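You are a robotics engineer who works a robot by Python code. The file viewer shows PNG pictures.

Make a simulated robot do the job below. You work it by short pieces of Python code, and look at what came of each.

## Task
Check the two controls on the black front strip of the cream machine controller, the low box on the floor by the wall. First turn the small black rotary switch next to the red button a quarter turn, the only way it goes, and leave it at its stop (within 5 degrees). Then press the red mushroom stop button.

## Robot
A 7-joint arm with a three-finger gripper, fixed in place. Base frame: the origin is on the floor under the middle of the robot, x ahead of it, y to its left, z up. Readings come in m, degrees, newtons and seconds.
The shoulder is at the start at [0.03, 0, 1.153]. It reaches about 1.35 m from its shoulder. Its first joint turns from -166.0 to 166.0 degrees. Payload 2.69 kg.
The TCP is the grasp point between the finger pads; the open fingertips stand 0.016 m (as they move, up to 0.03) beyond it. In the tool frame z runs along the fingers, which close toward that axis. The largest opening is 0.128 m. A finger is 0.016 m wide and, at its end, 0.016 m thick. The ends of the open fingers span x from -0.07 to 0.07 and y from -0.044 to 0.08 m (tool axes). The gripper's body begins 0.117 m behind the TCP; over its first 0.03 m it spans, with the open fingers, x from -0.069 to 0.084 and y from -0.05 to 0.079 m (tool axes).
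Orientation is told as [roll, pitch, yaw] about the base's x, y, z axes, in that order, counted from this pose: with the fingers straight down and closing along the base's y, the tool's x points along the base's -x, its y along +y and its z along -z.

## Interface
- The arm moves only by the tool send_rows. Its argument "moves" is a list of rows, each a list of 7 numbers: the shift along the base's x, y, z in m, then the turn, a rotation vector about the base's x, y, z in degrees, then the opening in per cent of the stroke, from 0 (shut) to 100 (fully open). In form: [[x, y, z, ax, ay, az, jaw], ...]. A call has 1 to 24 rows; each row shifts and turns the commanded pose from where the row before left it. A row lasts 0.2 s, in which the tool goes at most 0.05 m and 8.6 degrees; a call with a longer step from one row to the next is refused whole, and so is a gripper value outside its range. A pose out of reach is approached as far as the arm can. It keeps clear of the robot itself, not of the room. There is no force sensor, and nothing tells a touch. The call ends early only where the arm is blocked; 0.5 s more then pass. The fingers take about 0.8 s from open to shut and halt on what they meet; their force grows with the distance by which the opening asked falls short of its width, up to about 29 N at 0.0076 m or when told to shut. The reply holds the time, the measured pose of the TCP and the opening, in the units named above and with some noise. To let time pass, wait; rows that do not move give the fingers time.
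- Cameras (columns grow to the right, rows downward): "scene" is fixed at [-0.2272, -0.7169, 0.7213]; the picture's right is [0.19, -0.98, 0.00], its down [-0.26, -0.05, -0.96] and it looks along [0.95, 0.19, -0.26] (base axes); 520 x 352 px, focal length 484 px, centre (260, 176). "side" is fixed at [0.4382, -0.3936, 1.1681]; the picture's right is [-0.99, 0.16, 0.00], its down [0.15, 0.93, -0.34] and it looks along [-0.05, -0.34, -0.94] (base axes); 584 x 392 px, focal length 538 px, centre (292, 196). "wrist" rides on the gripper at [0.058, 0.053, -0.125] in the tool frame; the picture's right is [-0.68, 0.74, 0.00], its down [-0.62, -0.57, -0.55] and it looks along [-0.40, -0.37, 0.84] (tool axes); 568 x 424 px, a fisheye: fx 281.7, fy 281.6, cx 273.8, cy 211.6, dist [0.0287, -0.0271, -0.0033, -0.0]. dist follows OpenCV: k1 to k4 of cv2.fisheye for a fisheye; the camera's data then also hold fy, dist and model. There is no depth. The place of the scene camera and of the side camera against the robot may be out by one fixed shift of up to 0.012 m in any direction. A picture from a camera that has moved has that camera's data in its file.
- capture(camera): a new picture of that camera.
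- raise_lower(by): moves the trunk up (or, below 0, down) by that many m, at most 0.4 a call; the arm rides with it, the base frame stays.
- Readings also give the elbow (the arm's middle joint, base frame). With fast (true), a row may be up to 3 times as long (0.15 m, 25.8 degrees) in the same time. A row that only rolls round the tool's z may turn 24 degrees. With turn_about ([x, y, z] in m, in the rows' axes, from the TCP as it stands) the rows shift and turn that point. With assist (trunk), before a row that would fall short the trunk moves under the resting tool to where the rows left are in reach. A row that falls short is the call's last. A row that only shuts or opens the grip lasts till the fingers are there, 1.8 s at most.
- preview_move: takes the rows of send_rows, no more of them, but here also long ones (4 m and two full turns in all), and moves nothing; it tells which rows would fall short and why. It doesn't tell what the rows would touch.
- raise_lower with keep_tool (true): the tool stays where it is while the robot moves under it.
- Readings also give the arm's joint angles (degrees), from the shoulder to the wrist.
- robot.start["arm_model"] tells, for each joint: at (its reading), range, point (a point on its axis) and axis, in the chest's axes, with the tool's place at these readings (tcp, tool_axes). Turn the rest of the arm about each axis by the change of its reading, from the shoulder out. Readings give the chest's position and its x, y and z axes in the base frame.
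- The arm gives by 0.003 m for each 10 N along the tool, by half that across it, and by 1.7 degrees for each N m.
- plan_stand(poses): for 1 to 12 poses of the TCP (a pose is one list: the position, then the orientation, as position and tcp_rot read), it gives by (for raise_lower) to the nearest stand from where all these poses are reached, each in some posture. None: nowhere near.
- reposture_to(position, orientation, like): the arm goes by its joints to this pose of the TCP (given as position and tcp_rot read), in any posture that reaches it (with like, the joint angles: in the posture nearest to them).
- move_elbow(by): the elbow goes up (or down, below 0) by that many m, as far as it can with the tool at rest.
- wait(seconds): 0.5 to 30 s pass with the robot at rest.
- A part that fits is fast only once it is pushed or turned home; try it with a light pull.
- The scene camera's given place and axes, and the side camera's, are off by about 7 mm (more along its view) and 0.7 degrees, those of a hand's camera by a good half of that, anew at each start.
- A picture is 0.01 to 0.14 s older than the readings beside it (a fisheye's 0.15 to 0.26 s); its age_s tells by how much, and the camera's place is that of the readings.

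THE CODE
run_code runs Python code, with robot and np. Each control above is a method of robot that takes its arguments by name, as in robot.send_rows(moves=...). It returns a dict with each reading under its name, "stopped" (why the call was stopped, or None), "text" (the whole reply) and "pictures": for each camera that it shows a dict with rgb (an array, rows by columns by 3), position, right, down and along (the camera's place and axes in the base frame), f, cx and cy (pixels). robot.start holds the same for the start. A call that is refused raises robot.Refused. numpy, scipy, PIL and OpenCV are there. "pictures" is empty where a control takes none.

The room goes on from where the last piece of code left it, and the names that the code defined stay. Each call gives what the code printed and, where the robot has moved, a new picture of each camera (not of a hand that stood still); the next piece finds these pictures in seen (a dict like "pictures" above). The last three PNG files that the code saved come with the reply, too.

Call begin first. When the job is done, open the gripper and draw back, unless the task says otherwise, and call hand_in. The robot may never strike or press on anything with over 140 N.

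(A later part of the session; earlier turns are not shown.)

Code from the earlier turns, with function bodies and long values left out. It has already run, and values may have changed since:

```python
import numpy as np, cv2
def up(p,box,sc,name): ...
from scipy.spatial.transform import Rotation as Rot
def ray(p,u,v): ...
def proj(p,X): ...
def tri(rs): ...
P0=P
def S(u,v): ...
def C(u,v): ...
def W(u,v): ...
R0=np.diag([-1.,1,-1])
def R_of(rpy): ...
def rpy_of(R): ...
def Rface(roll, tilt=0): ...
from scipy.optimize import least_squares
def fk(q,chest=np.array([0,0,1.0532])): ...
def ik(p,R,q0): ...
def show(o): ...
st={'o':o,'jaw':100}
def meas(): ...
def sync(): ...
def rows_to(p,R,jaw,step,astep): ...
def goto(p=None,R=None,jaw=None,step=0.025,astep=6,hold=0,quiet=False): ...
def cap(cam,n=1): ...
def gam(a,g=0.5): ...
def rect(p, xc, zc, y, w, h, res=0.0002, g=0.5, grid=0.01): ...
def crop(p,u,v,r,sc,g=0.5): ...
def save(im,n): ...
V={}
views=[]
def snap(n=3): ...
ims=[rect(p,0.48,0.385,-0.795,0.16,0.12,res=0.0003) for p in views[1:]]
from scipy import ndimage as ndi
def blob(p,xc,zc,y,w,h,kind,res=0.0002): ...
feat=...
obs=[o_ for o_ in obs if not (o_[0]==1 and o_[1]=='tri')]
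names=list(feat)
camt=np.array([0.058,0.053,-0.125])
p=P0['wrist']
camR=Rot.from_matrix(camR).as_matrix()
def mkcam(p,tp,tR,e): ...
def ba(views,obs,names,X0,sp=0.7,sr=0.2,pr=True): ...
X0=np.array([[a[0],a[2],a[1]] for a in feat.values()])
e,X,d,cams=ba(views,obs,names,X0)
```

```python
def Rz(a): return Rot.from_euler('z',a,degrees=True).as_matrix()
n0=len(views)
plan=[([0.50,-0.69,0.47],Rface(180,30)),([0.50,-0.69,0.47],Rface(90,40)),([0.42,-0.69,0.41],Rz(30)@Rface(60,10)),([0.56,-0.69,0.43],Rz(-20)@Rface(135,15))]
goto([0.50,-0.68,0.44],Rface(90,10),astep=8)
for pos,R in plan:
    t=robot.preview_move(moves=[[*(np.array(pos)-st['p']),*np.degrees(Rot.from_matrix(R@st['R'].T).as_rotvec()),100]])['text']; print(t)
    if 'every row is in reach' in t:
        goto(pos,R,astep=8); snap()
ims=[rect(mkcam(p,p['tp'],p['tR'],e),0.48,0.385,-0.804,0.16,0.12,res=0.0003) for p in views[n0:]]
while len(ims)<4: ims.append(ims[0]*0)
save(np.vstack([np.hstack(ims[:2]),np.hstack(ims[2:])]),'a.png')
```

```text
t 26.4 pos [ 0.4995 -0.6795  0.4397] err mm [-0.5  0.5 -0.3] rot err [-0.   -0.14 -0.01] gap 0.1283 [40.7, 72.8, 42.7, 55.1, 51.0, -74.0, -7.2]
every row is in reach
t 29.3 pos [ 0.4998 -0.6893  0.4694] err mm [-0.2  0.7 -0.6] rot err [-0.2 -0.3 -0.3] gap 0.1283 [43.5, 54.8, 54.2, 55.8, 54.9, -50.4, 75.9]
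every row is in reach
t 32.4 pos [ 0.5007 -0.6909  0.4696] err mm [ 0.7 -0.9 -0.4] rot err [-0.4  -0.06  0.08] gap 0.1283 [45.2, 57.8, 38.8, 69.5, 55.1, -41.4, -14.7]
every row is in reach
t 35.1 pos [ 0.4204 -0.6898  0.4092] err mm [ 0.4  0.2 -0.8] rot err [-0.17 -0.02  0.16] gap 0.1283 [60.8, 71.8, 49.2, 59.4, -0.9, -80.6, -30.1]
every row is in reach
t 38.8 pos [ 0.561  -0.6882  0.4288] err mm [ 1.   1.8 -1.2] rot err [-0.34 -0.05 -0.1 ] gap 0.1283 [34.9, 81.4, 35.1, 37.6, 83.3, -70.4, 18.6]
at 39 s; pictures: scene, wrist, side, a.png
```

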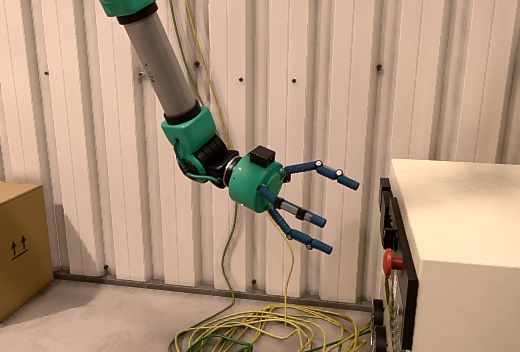

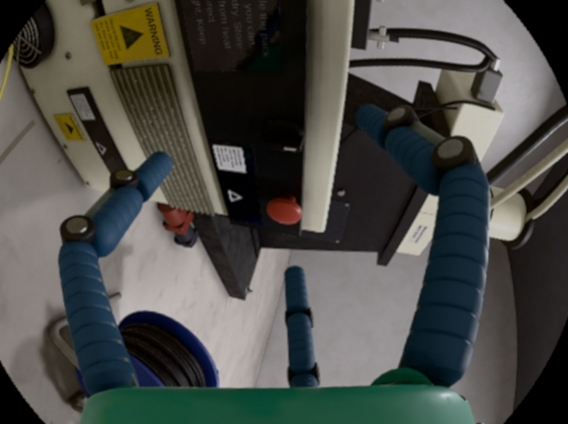

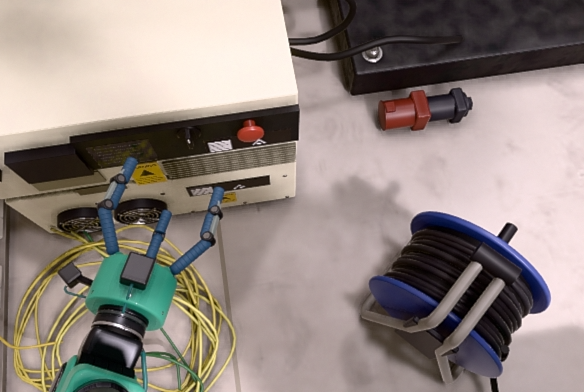

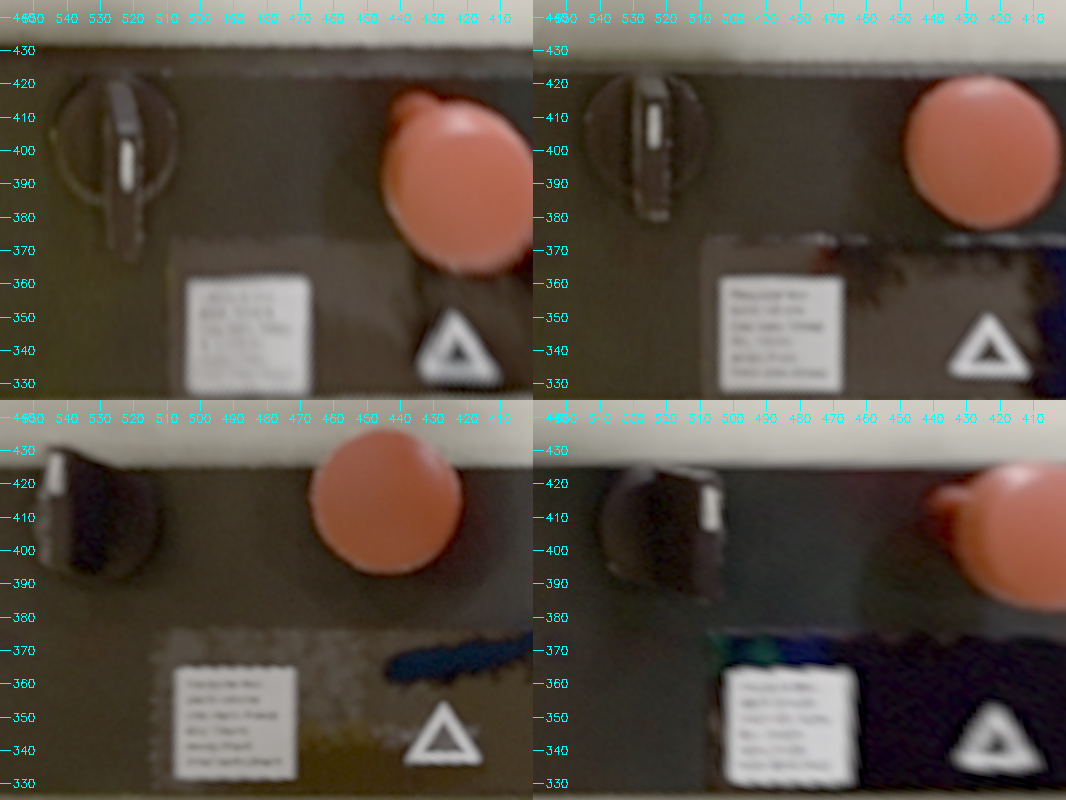

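```python
feat2={'label':(0.486,0.350,-0.799,0.05,0.05,'w'),'tri':(0.425,0.346,-0.799,0.04,0.036,'w'),'mark':(0.526,0.417,-0.779,0.016,0.024,'w')}
obs2=[o_ for o_ in obs if o_[1]!='red']
for i,p in enumerate(views):
    if i<n0: continue
    for k,a in feat2.items():
        b=blob(mkcam(p,p['tp'],p['tR'],e),*a)
        if b is None: print(i,k,None); continue
        print(i,k,b[0].round(1),b[1].round(4),round(b[2]),np.round(b[3],1)); obs2.append((i,k,b[0]))
names2=list(feat2); X02=np.array([[a[0],a[2],a[1]] for a in feat2.values()])
e2,X2,d2,cams2=ba(views,obs2,names2,X02)
```

```text
7 label [248.  166.1] [ 0.4872 -0.799   0.3504] 1109 [34.6 33.4]
7 tri [282.4 202.3] [ 0.4266 -0.799   0.3451] 224 [20.2 18. ]
7 mark [251.7 122.1] [ 0.5267 -0.779   0.4193] 26 [ 2.6 11. ]
8 label [246.6 119.1] [ 0.4871 -0.799   0.3481] 1120 [34.6 33. ]
8 tri [205.4 153.2] [ 0.4259 -0.799   0.3424] 221 [20.8 17. ]
8 mark [308.2 139.1] [ 0.527  -0.779   0.4169] 24 [ 2.4 10. ]
9 label [266.1  95. ] [ 0.4871 -0.799   0.3483] 1111 [34.8 32.4]
9 tri [200.4 104.7] [ 0.4257 -0.799   0.3429] 200 [20.6 16.8]
9 mark [325.8 155.1] [ 0.5255 -0.779   0.4158] 31 [3.4 9.6]
10 label [229.2 158.6] [ 0.4881 -0.799   0.3498] 1130 [35. 33.]
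10 tri [233.3 195.9] [ 0.4274 -0.799   0.3442] 218 [21.  16.4]
10 mark [289.5 148.8] [ 0.5278 -0.779   0.4182] 31 [ 3.2 10.4]
cost 12.216846270994624 e [ 1.83  1.94 -3.54 -0.28 -0.16 -0.01] [0.86 1.   2.03 0.2  0.16 0.27]
label [ 0.4862 -0.7979  0.3501] [0.4 0.9 0.5]
tri [ 0.4247 -0.7982  0.3446] [0.7 0.9 0.6]
mark [ 0.526  -0.779   0.4186] [0.4 0.8 0.4]
[[-0.56  0.89  0.12  0.1  -0.09 -0.13]
 [-0.67  0.19 -0.75  0.09 -0.1  -0.06]
 [ 0.42  0.12  0.91 -0.14 -0.02  0.09]
 [-0.36 -0.26  0.32 -0.08  0.02 -0.03]
 [ 0.66  0.23 -0.27  0.09 -0.07  0.02]
 [ 0.11 -0.01 -0.61  0.09 -0.01 -0.01]
 [ 0.04  0.06 -0.33  0.03  0.05 -0.02]
 [ 0.23 -0.4   0.35 -0.09 -0.03  0.04]
 [-0.24 -0.17 -0.16 -0.05  0.03  0.06]
 [ 0.28 -0.26  0.39 -0.07 -0.03 -0.01]
 [ 0.1  -0.4   0.03 -0.02  0.17  0.02]]
[-0.4 -0.3 -0.5  0.   0.6  0.6 -0.2 -0.4 -0.2  0.4 -0.2 -0.3  0.5  0.2
  0.1  0.3  0.5 -0.  -0.  -0.1 -0.3  0.2 -0.1  0.  -0.2  0.4 -0.  -0.4
  0.1  0.2 -0.3 -0.3  0.2 -0.2 -0.4  0.3  0.  -0.4  0.5 -0.  -0.2 -0.1
  0.1 -0.   0.1 -0.1  0.1 -0.4  0.5  0.3 -0.5  0.1 -0.4  0.1  0.6  0.1
 -0.1 -0.   0.4  0.6  0.2 -0.1 -0.4 -0.5]
at 39 s; pictures: none, as the robot has not moved
```

```python
e=e2
ims=[rect(cams2[i],0.526,0.410,-0.779,0.05,0.05,res=0.000125,grid=0.005) for i in (0,4,8,5)]
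ims2=[rect(cams2[i],0.526,0.410,-0.796,0.05,0.05,res=0.000125,grid=0.005) for i in (0,4,8,5)]
save(np.vstack([np.hstack(ims),np.hstack(ims2)]),'a.png')
goto([0.526,-0.70,0.4105],Rface(90),astep=8)
G={}
for j in (100,50,30,15,0):
    o=goto(jaw=j,hold=4)
    G[j]=dict(gap=o['finger_gap'],scene=cap('scene',2),side=cap('side',2),wrist=cap('wrist',2),pose=meas())
save(np.vstack([np.hstack([crop(G[j]['scene'],325,245,50,3,0.8) for j in G]),np.hstack([crop(G[j]['side'],185,195,50,3,0.8) for j in G])]),'b.png')
save(np.hstack([crop(G[j]['wrist'],275,190,100,2,0.7) for j in (50,30,15,0)]),'c.png')
```

```text
t 41.2 pos [ 0.5265 -0.6984  0.41  ] err mm [ 0.5  1.6 -0.5] rot err [-0.17 -0.25  0.1 ] gap 0.1283 [40.1, 86.3, 36.6, 43.0, 50.6, -81.1, -10.6]
t 42.3 pos [ 0.5256 -0.7001  0.4096] err mm [-0.4 -0.1 -0.9] rot err [-0.13 -0.15  0.1 ] gap 0.1283 [40.2, 86.3, 36.7, 43.0, 50.5, -81.2, -10.6]
t 44.3 pos [ 0.5257 -0.7002  0.4095] err mm [-0.3 -0.2 -1. ] rot err [-0.2  -0.23 -0.  ] gap 0.064 [40.2, 86.3, 36.6, 43.0, 50.5, -81.1, -10.6]
t 46.1 pos [ 0.5258 -0.7002  0.4101] err mm [-0.2 -0.2 -0.4] rot err [-0.13 -0.15  0.2 ] gap 0.0381 [40.2, 86.2, 36.7, 43.1, 50.5, -81.1, -10.6]
t 47.7 pos [ 0.5258 -0.7003  0.4097] err mm [-0.2 -0.3 -0.8] rot err [-0.13 -0.15  0.1 ] gap 0.019 [40.2, 86.3, 36.6, 43.0, 50.5, -81.1, -10.6]
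t 49.3 pos [ 0.5259 -0.7003  0.4096] err mm [-0.1 -0.3 -0.9] rot err [-0.13 -0.15  0.1 ] gap 0.0023 [40.2, 86.3, 36.6, 43.0, 50.5, -81.1, -10.6]
at 49 s; pictures: scene, wrist, side, a.png, b.png, c.png
```

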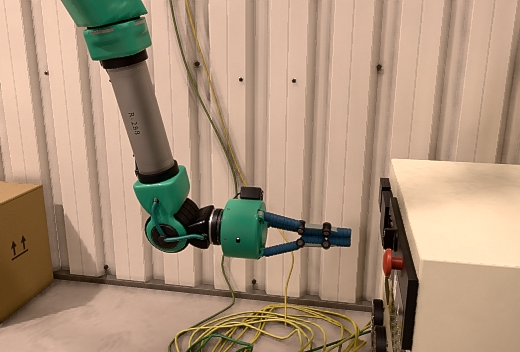

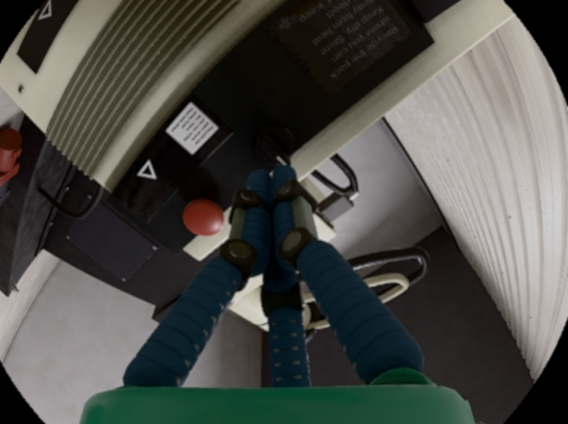

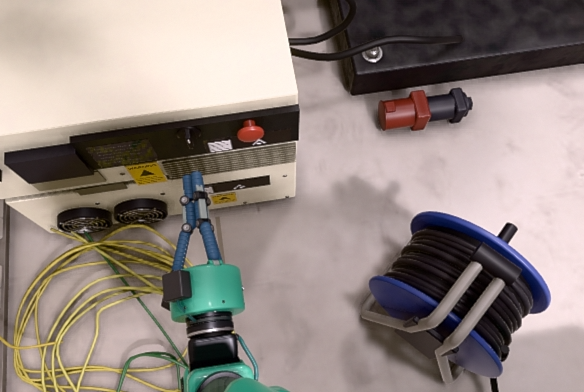

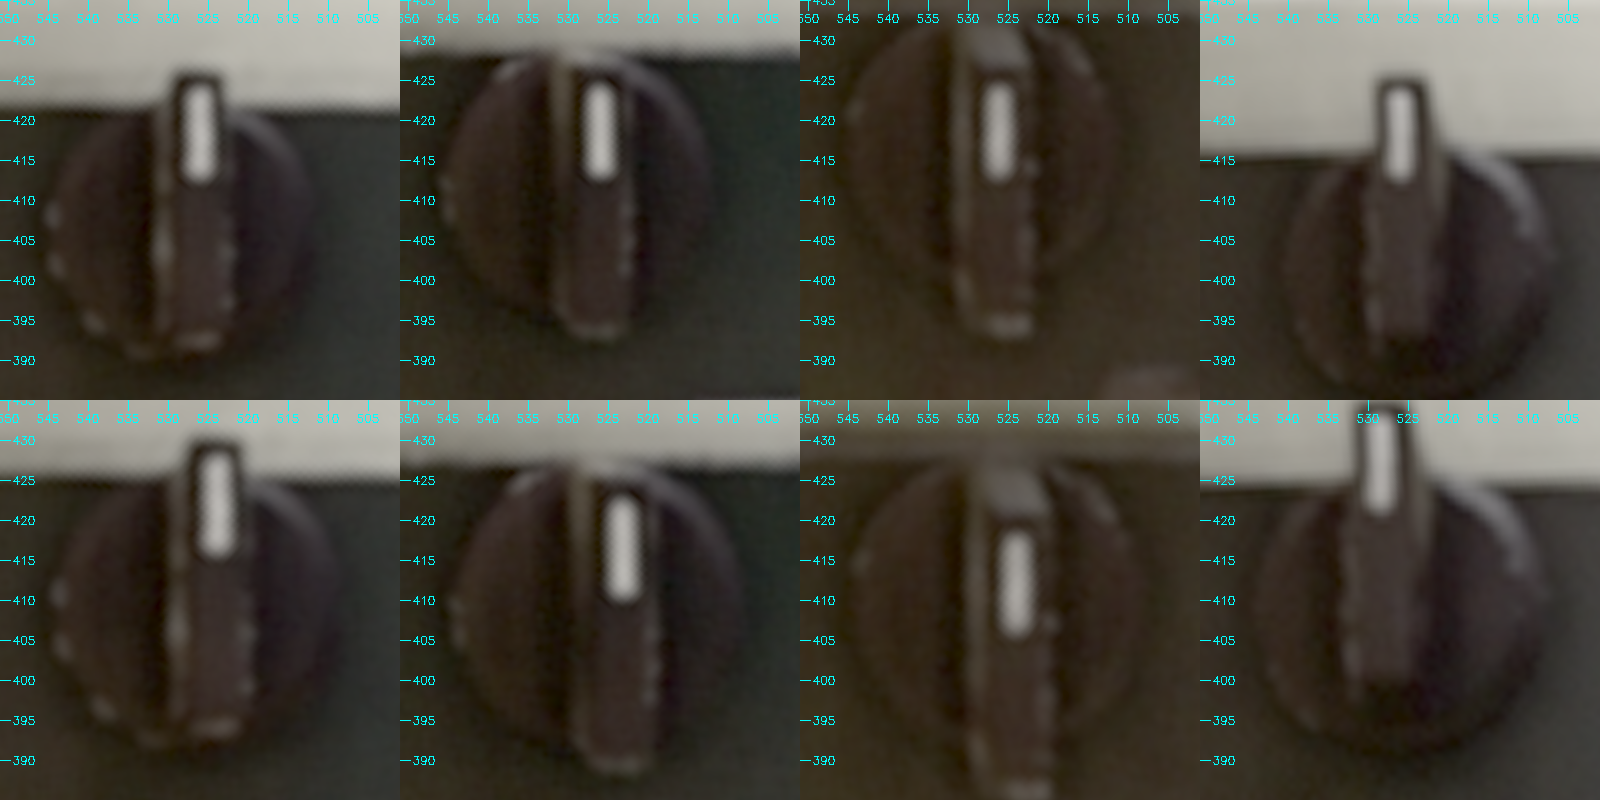

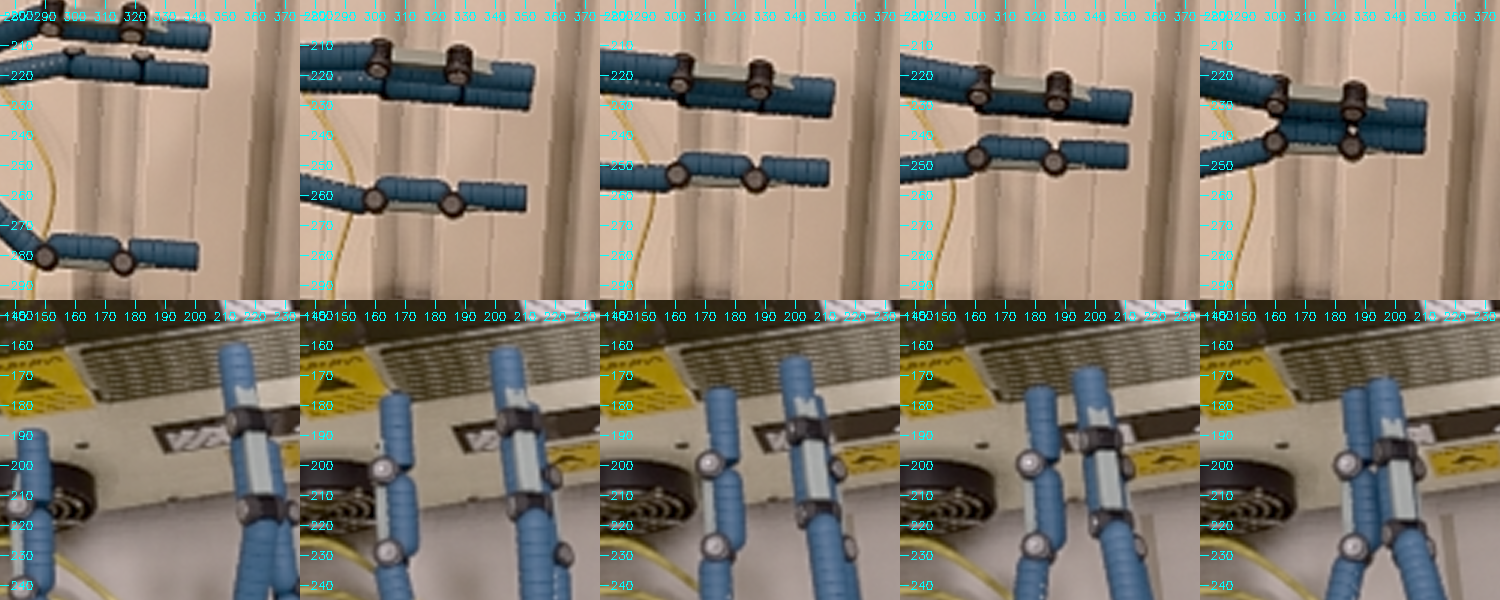

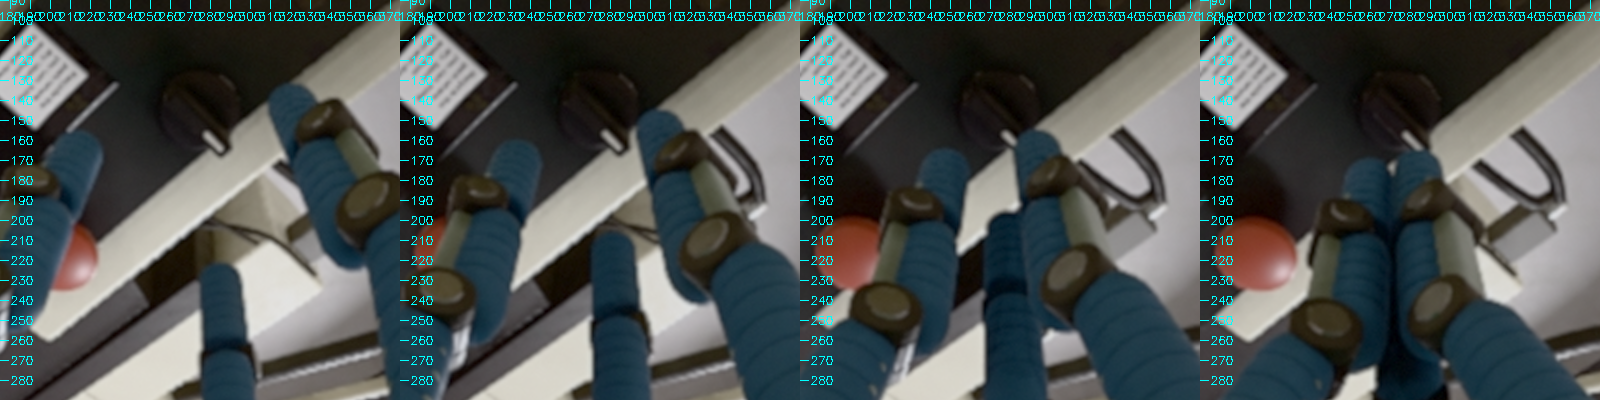

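```python
def finger_circles(gap,zt):
    out=[]
    for a in (90,210,330):
        c=(gap/2+0.008)*np.array([np.cos(np.radians(a)),np.sin(np.radians(a)),0])+[0,0,zt]
        t=np.linspace(0,2*np.pi,60); out.append(c+0.008*np.c_[np.cos(t),np.sin(t),0*t])
    return out
def overlay(im,u,v,r,sc,pts,col=(255,255,0)):
    for q in np.atleast_2d(pts):
        cv2.circle(im,(int(round((q[0]-u+r)*sc)),int(round((q[1]-v+r)*sc))),1,col,-1)
ims=[]
for j,zt in ((100,0.016),(30,0.030),(15,0.029)):
    w=G[j]['wrist']; c=mkcam(w,np.zeros(3),np.eye(3),e)
    r,sc=(130,2) if j==100 else (52,5)
    im=crop(w,275,185,r,sc,0.6)
    for f in finger_circles(G[j]['gap'],zt): overlay(im,275,185,r,sc,proj(c,f))
    ims.append(im)
save(np.hstack(ims),'a.png')
```

```text
at 49 s; pictures: a.png
```

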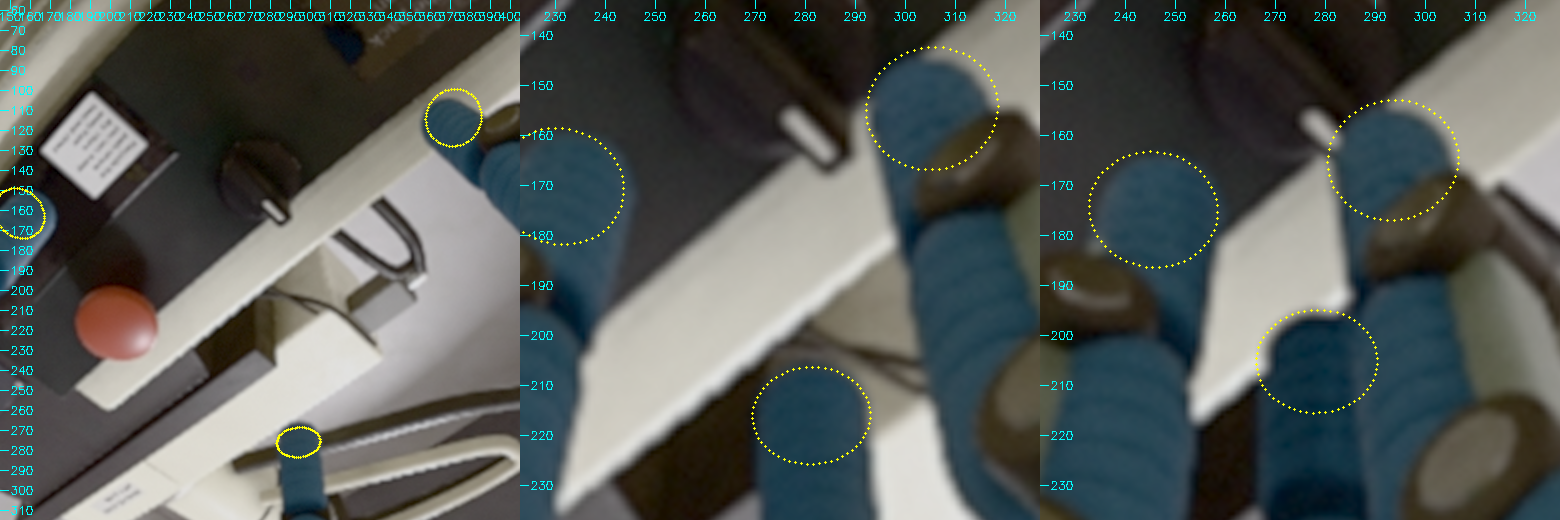

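```python
A=np.array([0.526,0,0.4095]); delta=0.004
def pose_sw(roll,y,dl=None):
    R=Rface(roll); dl=delta if dl is None else dl
    p=A-dl*R[:,1]; p[1]=y; return p,R
goto(jaw=30,hold=3)
goto(*pose_sw(90,-0.743),step=0.01,hold=2)
def look(name='a.png',n=3):
    w=cap('wrist',n); sc=cap('scene',n); sd=cap('side',n)
    c=mkcam(w,st['p'],st['R'],e)
    top=np.hstack([crop(w,275,178,50,5,0.5),crop(sc,382,242,25,10,0.6),crop(sd,190,142,25,10,0.6)])
    save(top,name); return c,sc,sd
c,sc,sd=look()
save(rect(c,0.526,0.4095,-0.779,0.08,0.08,res=0.000125,grid=0.005),'b.png')
```

```text
t 50.9 pos [ 0.526  -0.7004  0.4099] err mm [ 0.  -0.4 -0.6] rot err [-0.13 -0.15  0.3 ] gap 0.0379 [40.2, 86.3, 36.6, 43.0, 50.5, -81.1, -10.7]
t 52.5 pos [ 0.5225 -0.7419  0.4087] err mm [ 0.5  1.1 -0.8] rot err [-0.13 -0.16 -0.  ] gap 0.0379 [43.3, 88.5, 34.1, 40.4, 47.9, -78.6, -12.4]
at 53 s; pictures: scene, wrist, side, a.png, b.png
```

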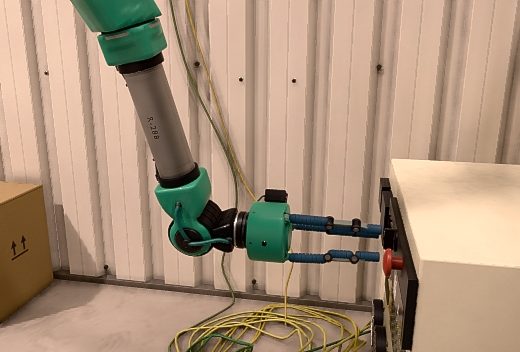

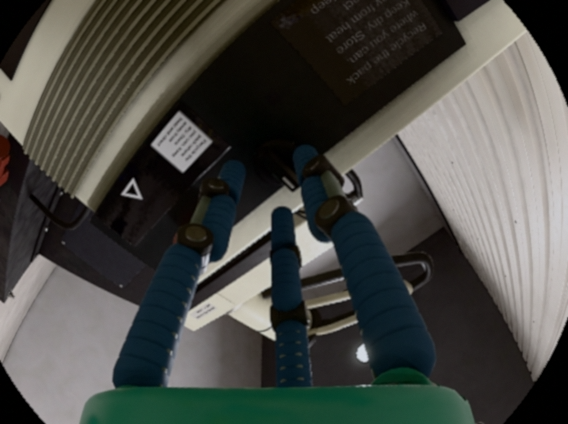

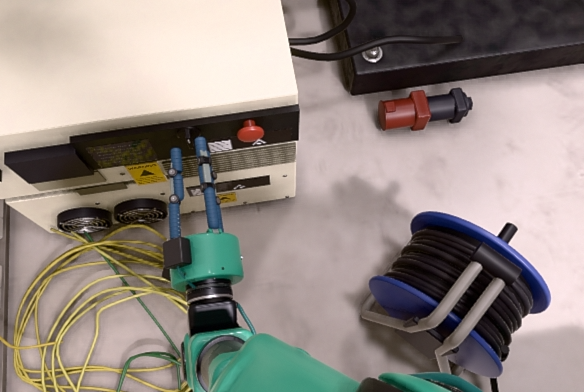

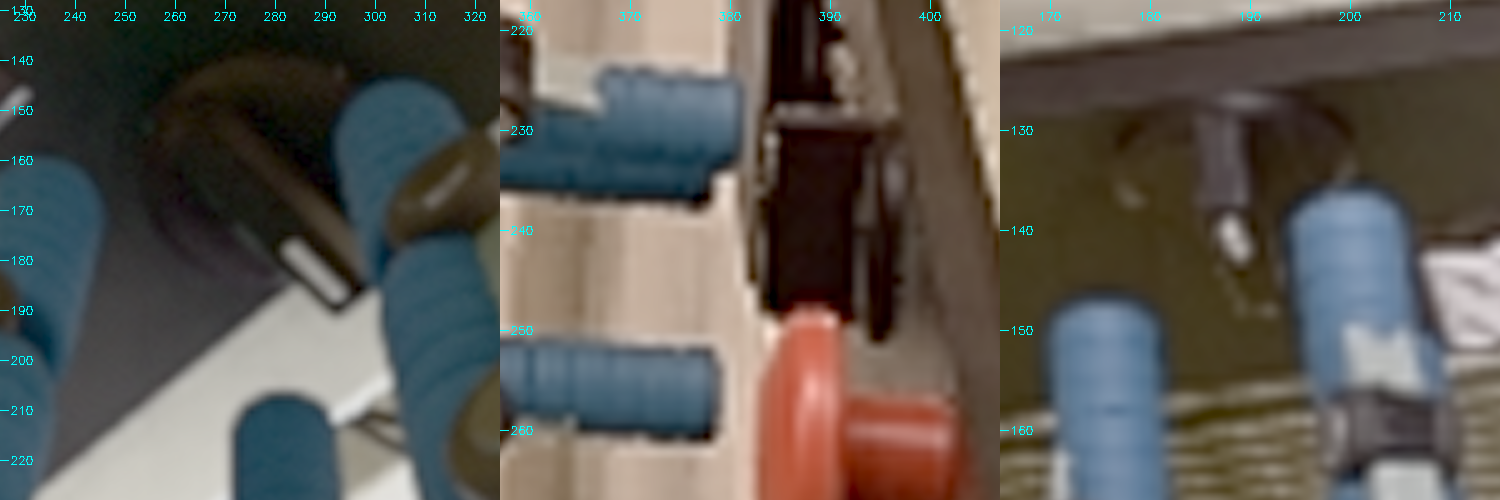

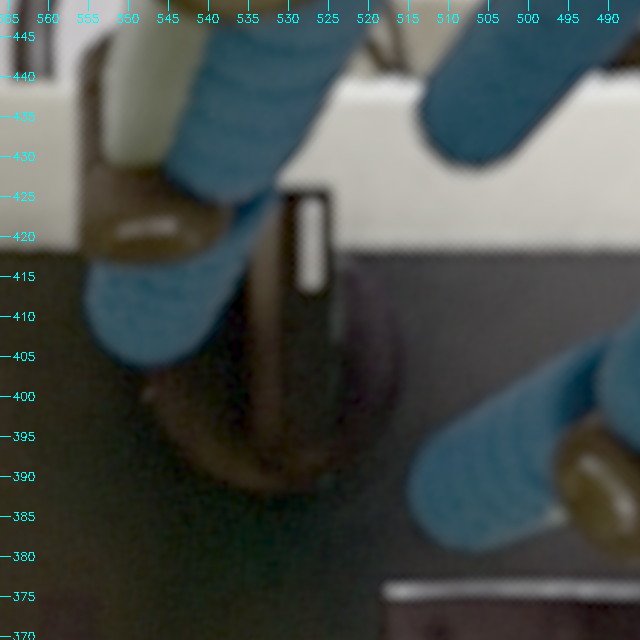

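```python
A=np.array([0.5265,0,0.410])
goto(*pose_sw(90,-0.762),step=0.004,hold=2)
look('a.png')
goto(jaw=17,hold=3)
c,sc,sd=look('b.png')
save(rect(c,0.526,0.4095,-0.779,0.08,0.08,res=0.000125,grid=0.005),'c.png')
```

```text
t 54.1 pos [ 0.5239 -0.7614  0.4083] err mm [ 1.4  0.6 -1.7] rot err [-0.13 -0.15  0.1 ] gap 0.0379 [44.4, 89.7, 32.8, 39.0, 47.1, -77.3, -13.3]
t 55.5 pos [ 0.524  -0.7615  0.4087] err mm [ 1.5  0.5 -1.3] rot err [-0.14 -0.15  0.2 ] gap 0.022 [44.4, 89.7, 32.8, 39.0, 47.1, -77.3, -13.3]
at 56 s; pictures: scene, wrist, side, a.png, b.png, c.png
```

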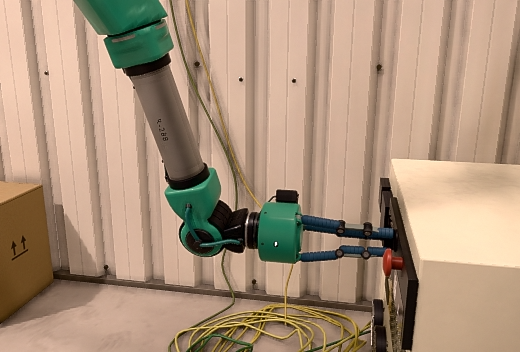

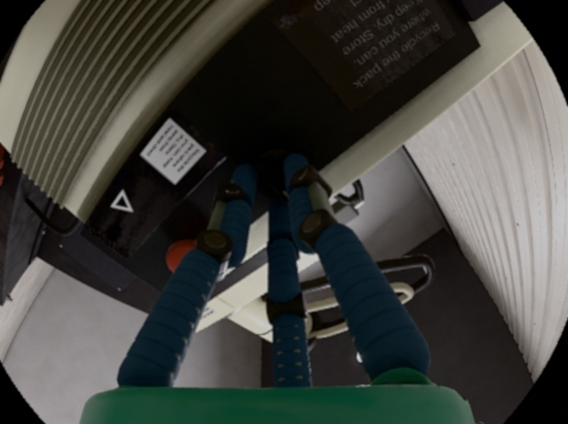

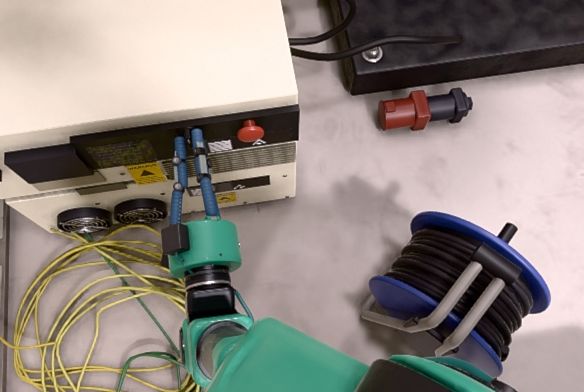

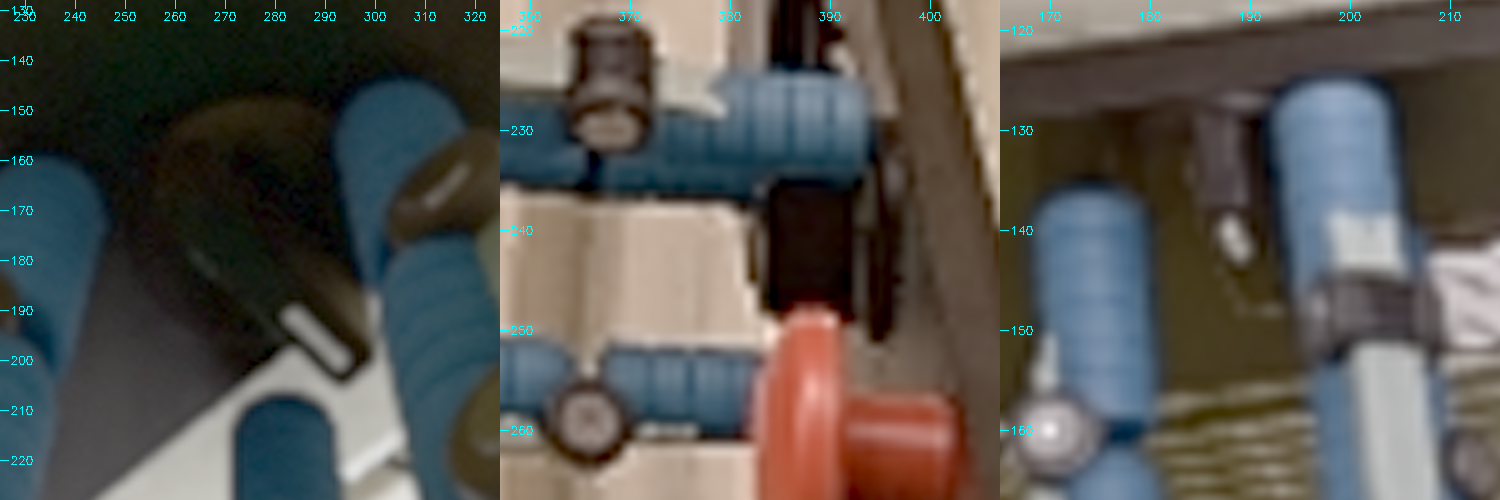

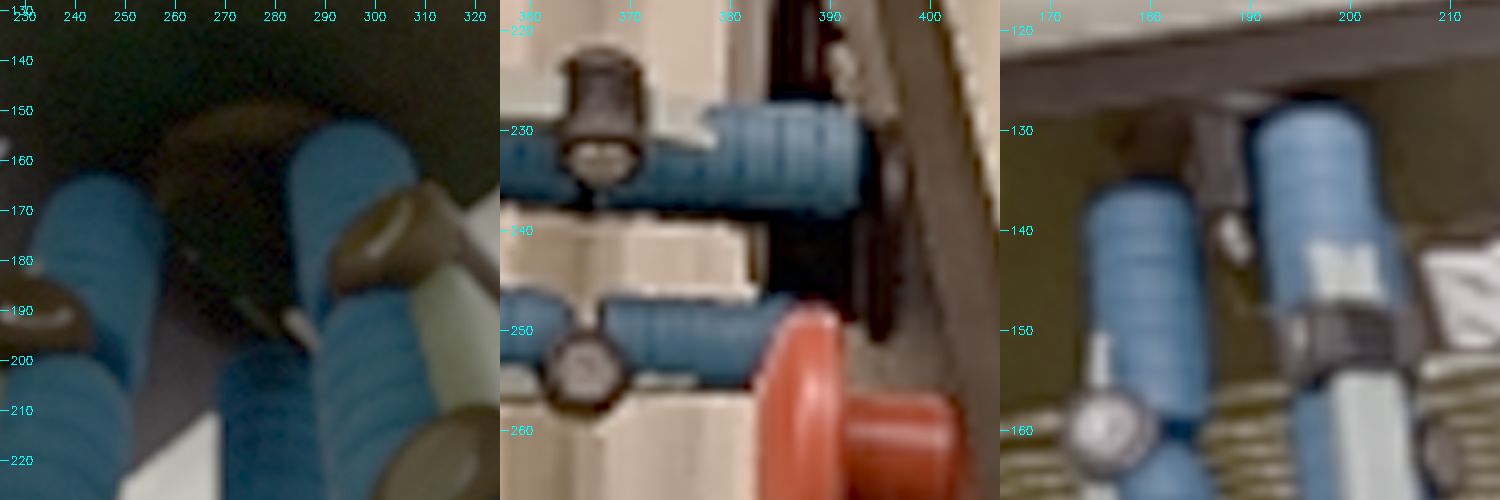

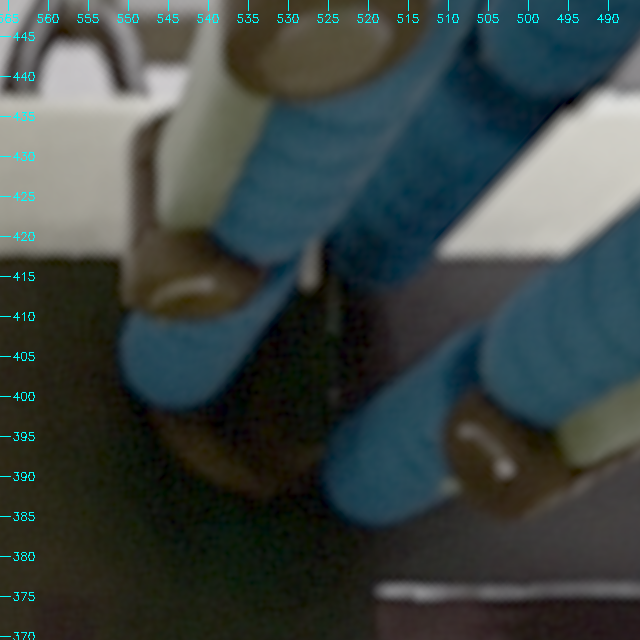

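```python
LAB=X2[0];TRI=X2[1]
def offs(c):
    out=[]
    for Xf,w,h in ((LAB,0.05,0.05),(TRI,0.04,0.036)):
        b=blob(c,Xf[0],Xf[2],Xf[1],w,h,'w')
        if b is not None: out.append((((Xf-b[1])*1000).round(1),round(b[2])))
    return out
print('true-commanded mm',offs(c))
print(st['p'], np.mean([robot.wait(seconds=0.5)['position'] for _ in range(3)],0))
c0=mkcam(c,st['p'],st['R'],e)
o_,d_=ray(c0,288.5,195.5); print(o_+d_*(-0.779-o_[1])/d_[1])
```

```text
true-commanded mm [(array([-1.5,  0. , -1.6]), 1089), (array([-2.1,  0. , -2. ]), 200)]
[ 0.5225 -0.762   0.41  ] [ 0.524  -0.7615  0.4087]
[ 0.5277633  -0.779       0.41837312]
at 57 s; pictures: scene, wrist, side
```

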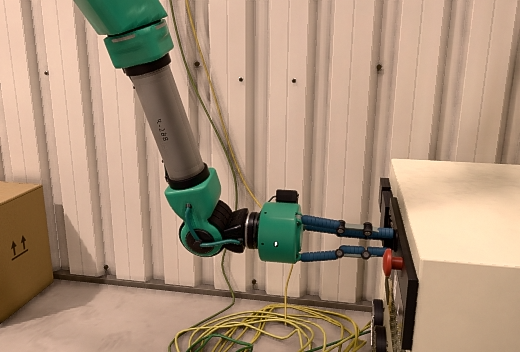

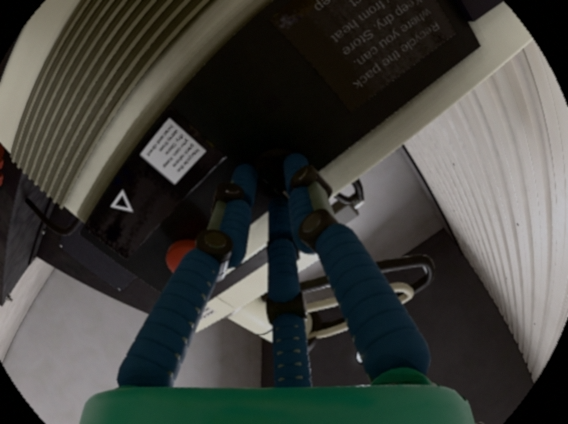

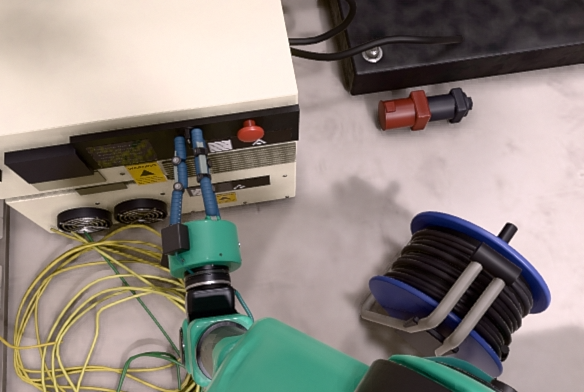

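```python
A=np.array([0.5273,0,0.4097])
goto(*pose_sw(90,-0.762),step=0.004,hold=1)
for j in (13,10):
    goto(jaw=j,hold=4)
c,sc,sd=look('a.png'); print(offs(c))
```

```text
t 57.5 pos [ 0.5235 -0.762   0.4075] err mm [ 0.2  0.  -2.2] rot err [-0.07 -0.07  0.1 ] gap 0.022 [44.3, 89.8, 32.7, 38.8, 47.2, -77.2, -13.4]
t 59.1 pos [ 0.523  -0.762   0.4078] err mm [-0.3  0.  -1.9] rot err [-0.21 -0.22 -0.2 ] gap 0.0173 [44.3, 89.8, 32.7, 38.8, 47.3, -77.2, -13.5]
t 60.5 pos [ 0.5237 -0.7607  0.4085] err mm [ 0.4  1.3 -1.2] rot err [-0.21 -0.21 -0.1 ] gap 0.0159 [44.2, 89.9, 32.6, 38.8, 47.5, -77.2, -13.6]
[(array([-2.5,  0. , -1.9]), 1081), (array([-3.5,  0. , -2.2]), 199)]
at 61 s; pictures: scene, wrist, side, a.png
```

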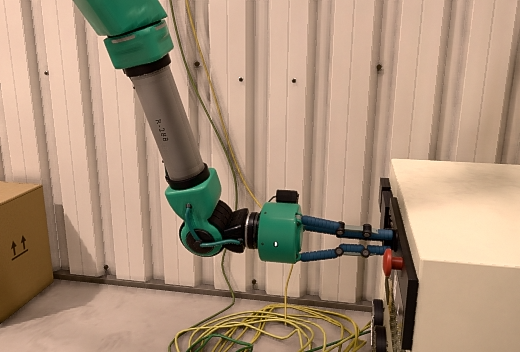

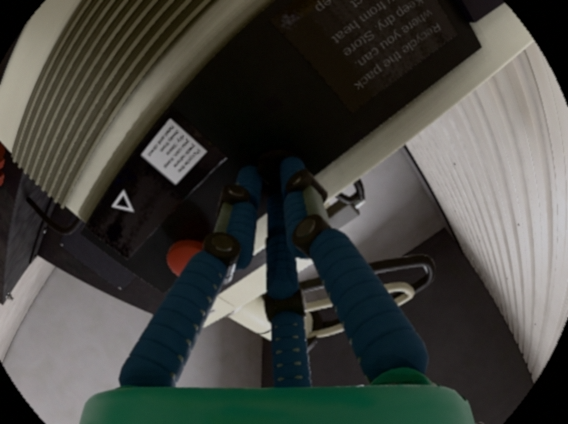

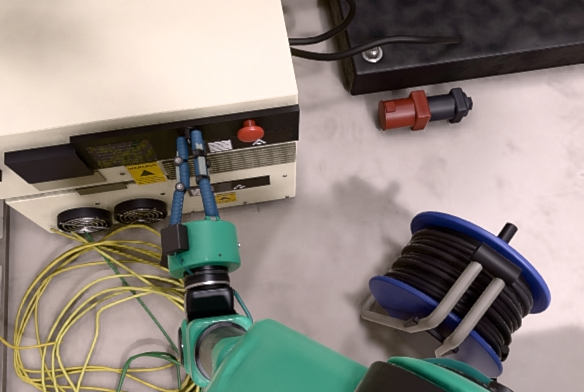

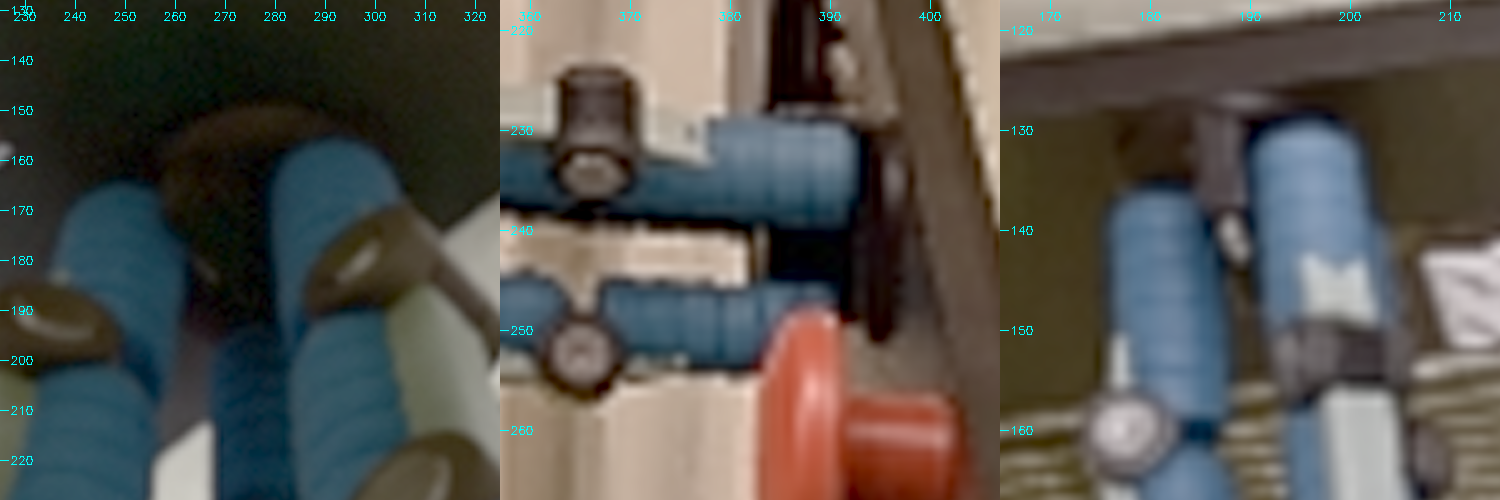

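```python
A=np.array([0.5273,0,0.4105])
def turn(r0,r1,y=-0.762,dr=2,hold=2):
    n=int(np.ceil(abs(r1-r0)/dr)); rows=[]; p,R=st['p'],st['R']
    for r in np.linspace(r0,r1,n+1)[1:]:
        p2,R2=pose_sw(r,y); rows.append([*map(float,p2-p),*map(float,np.degrees(Rot.from_matrix(R2@R.T).as_rotvec())),float(st['jaw'])]); p,R=p2,R2
    rows+=[[0,0,0,0,0,0,float(st['jaw'])]]*hold
    assert len(rows)<=24
    o=robot.send_rows(moves=rows); st['o']=o
    if o['stopped'] or 'out of reach' in o['text']: print('!!',o['text']); sync(); return o
    st['p'],st['R']=p,R; mp,mR=meas()
    print('roll',r1,'err mm',((mp-p)*1000).round(1),'rot err',np.degrees(Rot.from_matrix(mR@R.T).as_rotvec()).round(2),'gap',o['finger_gap'],o['joint angles'])
    return o
turn(90,94); turn(94,98)
c,sc,sd=look('a.png'); print(offs(c))
```

```text
roll 94 err mm [ 0.4  1.3 -2. ] rot err [-0.21  0.31 -0.21] gap 0.0159 [44.3, 89.9, 32.9, 38.4, 47.3, -77.2, -10.0]
roll 98 err mm [ 0.3  1.2 -1.3] rot err [0.34 0.21 0.32] gap 0.0159 [44.4, 89.0, 33.7, 38.6, 46.9, -76.8, -5.6]
[(array([-2.5,  0. , -2.6]), 1091), (array([-3.1,  0. , -2.6]), 203)]
at 63 s; pictures: scene, wrist, side, a.png
```

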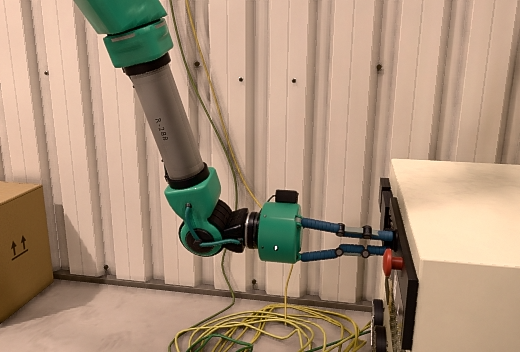

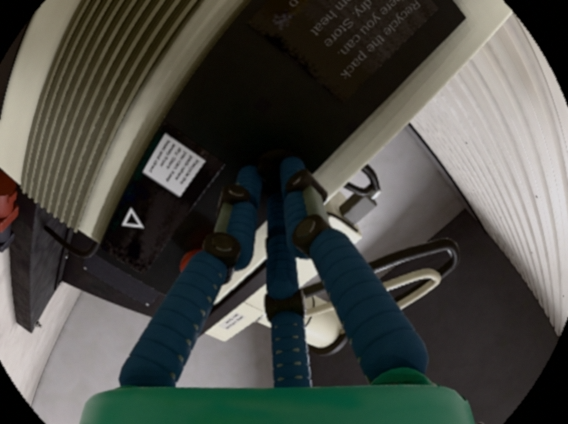

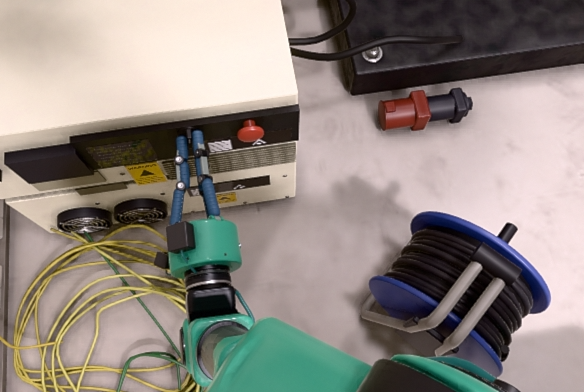

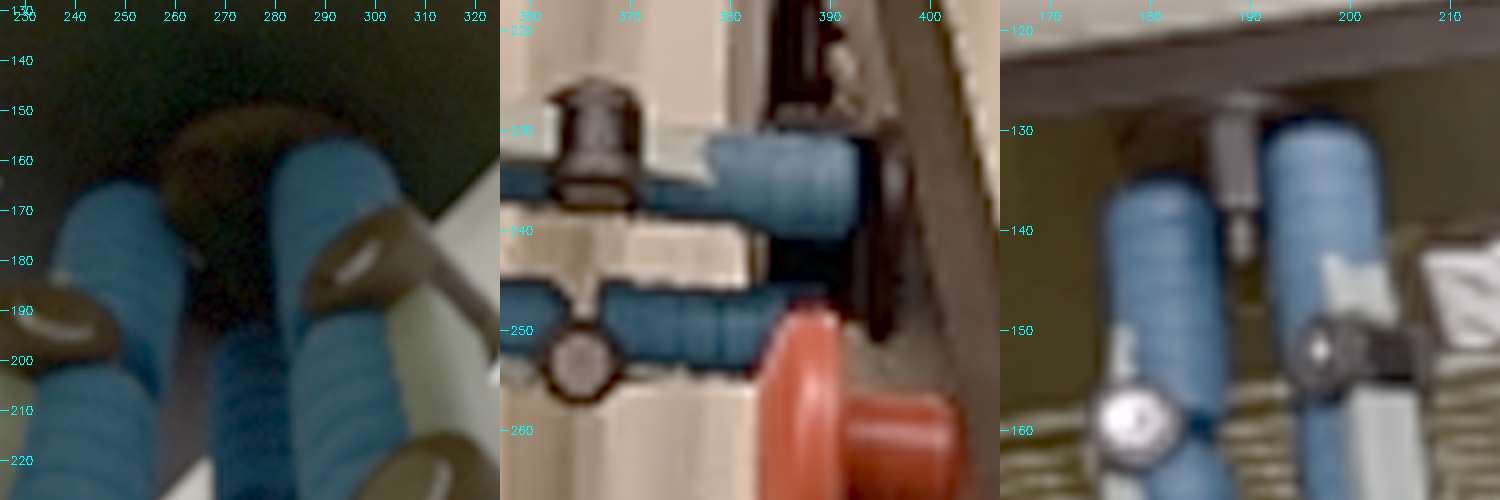

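```python
turn(98,110); turn(110,122); turn(122,135)
c,sc,sd=look('a.png'); print(offs(c))
```

```text
roll 110 err mm [ 0.2  1.2 -0.7] rot err [0.44 0.21 0.28] gap 0.0159 [44.4, 88.6, 34.9, 37.5, 47.0, -76.4, 6.1]
roll 122 err mm [-1.1  0.4 -0.2] rot err [ 0.48  0.   -0.06] gap 0.0159 [44.2, 88.6, 35.9, 36.0, 47.7, -76.1, 17.7]
roll 135 err mm [-1.   1.1 -1.1] rot err [ 0.28  0.2  -0.18] gap 0.0159 [44.2, 88.6, 37.0, 34.3, 47.9, -76.0, 30.1]
[(array([-3.8,  0. , -1.7]), 1023)]
at 68 s; pictures: scene, wrist, side, a.png
```

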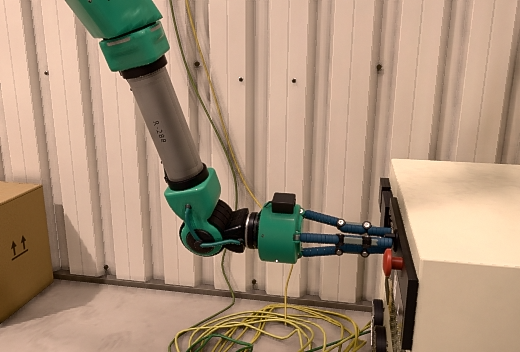

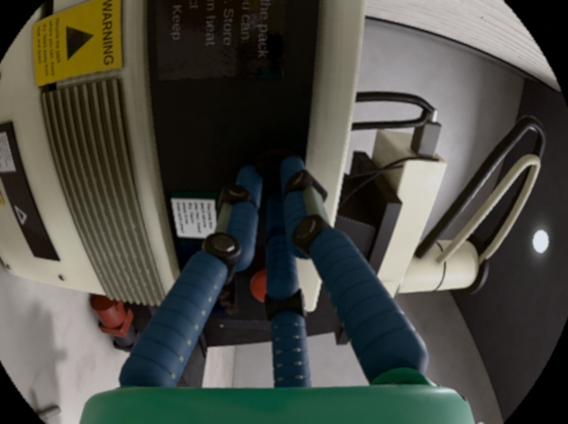

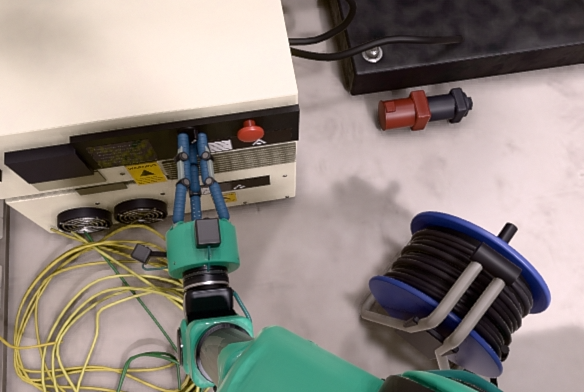

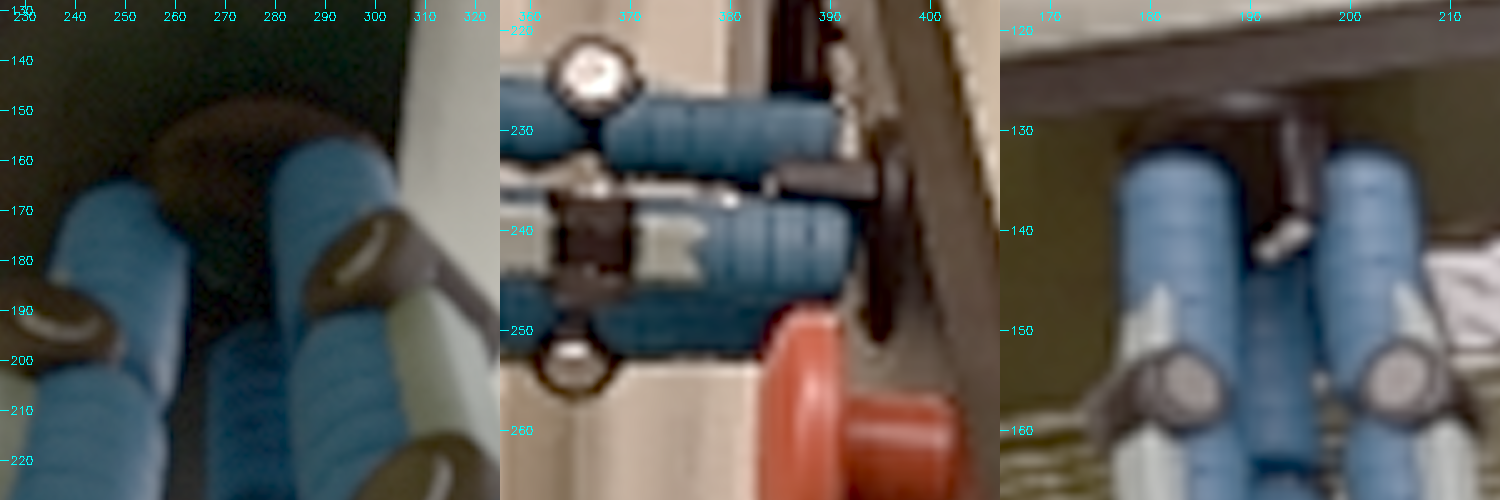

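```python
turn(135,150); turn(150,165); turn(165,176); turn(176,180,dr=1); turn(180,182,dr=1)
c,sc,sd=look('a.png'); print(offs(c))
```

```text
roll 150 err mm [-0.3  1.   0.6] rot err [ 0.17 -0.1  -0.3 ] gap 0.0159 [44.1, 88.4, 38.4, 32.5, 48.2, -75.7, 44.8]
roll 165 err mm [-0.3  0.9 -0.6] rot err [ 0.29 -0.2  -0.38] gap 0.0159 [44.0, 88.1, 39.9, 30.7, 48.6, -75.1, 59.4]
roll 176 err mm [-0.7  0.5 -0.5] rot err [ 0.5  -0.4   0.07] gap 0.0159 [44.1, 87.5, 41.3, 29.5, 48.2, -74.7, 70.3]
roll 180 err mm [-0.8  0.5 -0.7] rot err [ 0.2 -0.  -0. ] gap 0.0159 [44.1, 87.8, 41.5, 28.8, 48.1, -74.8, 73.9]
roll 182 err mm [-0.8  0.6 -0.7] rot err [ 0.5   0.9  -0.09] gap 0.0164 [44.1, 87.6, 41.7, 28.8, 48.4, -74.6, 74.9]
[(array([-1. ,  0. , -1.4]), 396), (array([-2.9,  0. , -5.1]), 86)]
at 77 s; pictures: scene, wrist, side, a.png
```

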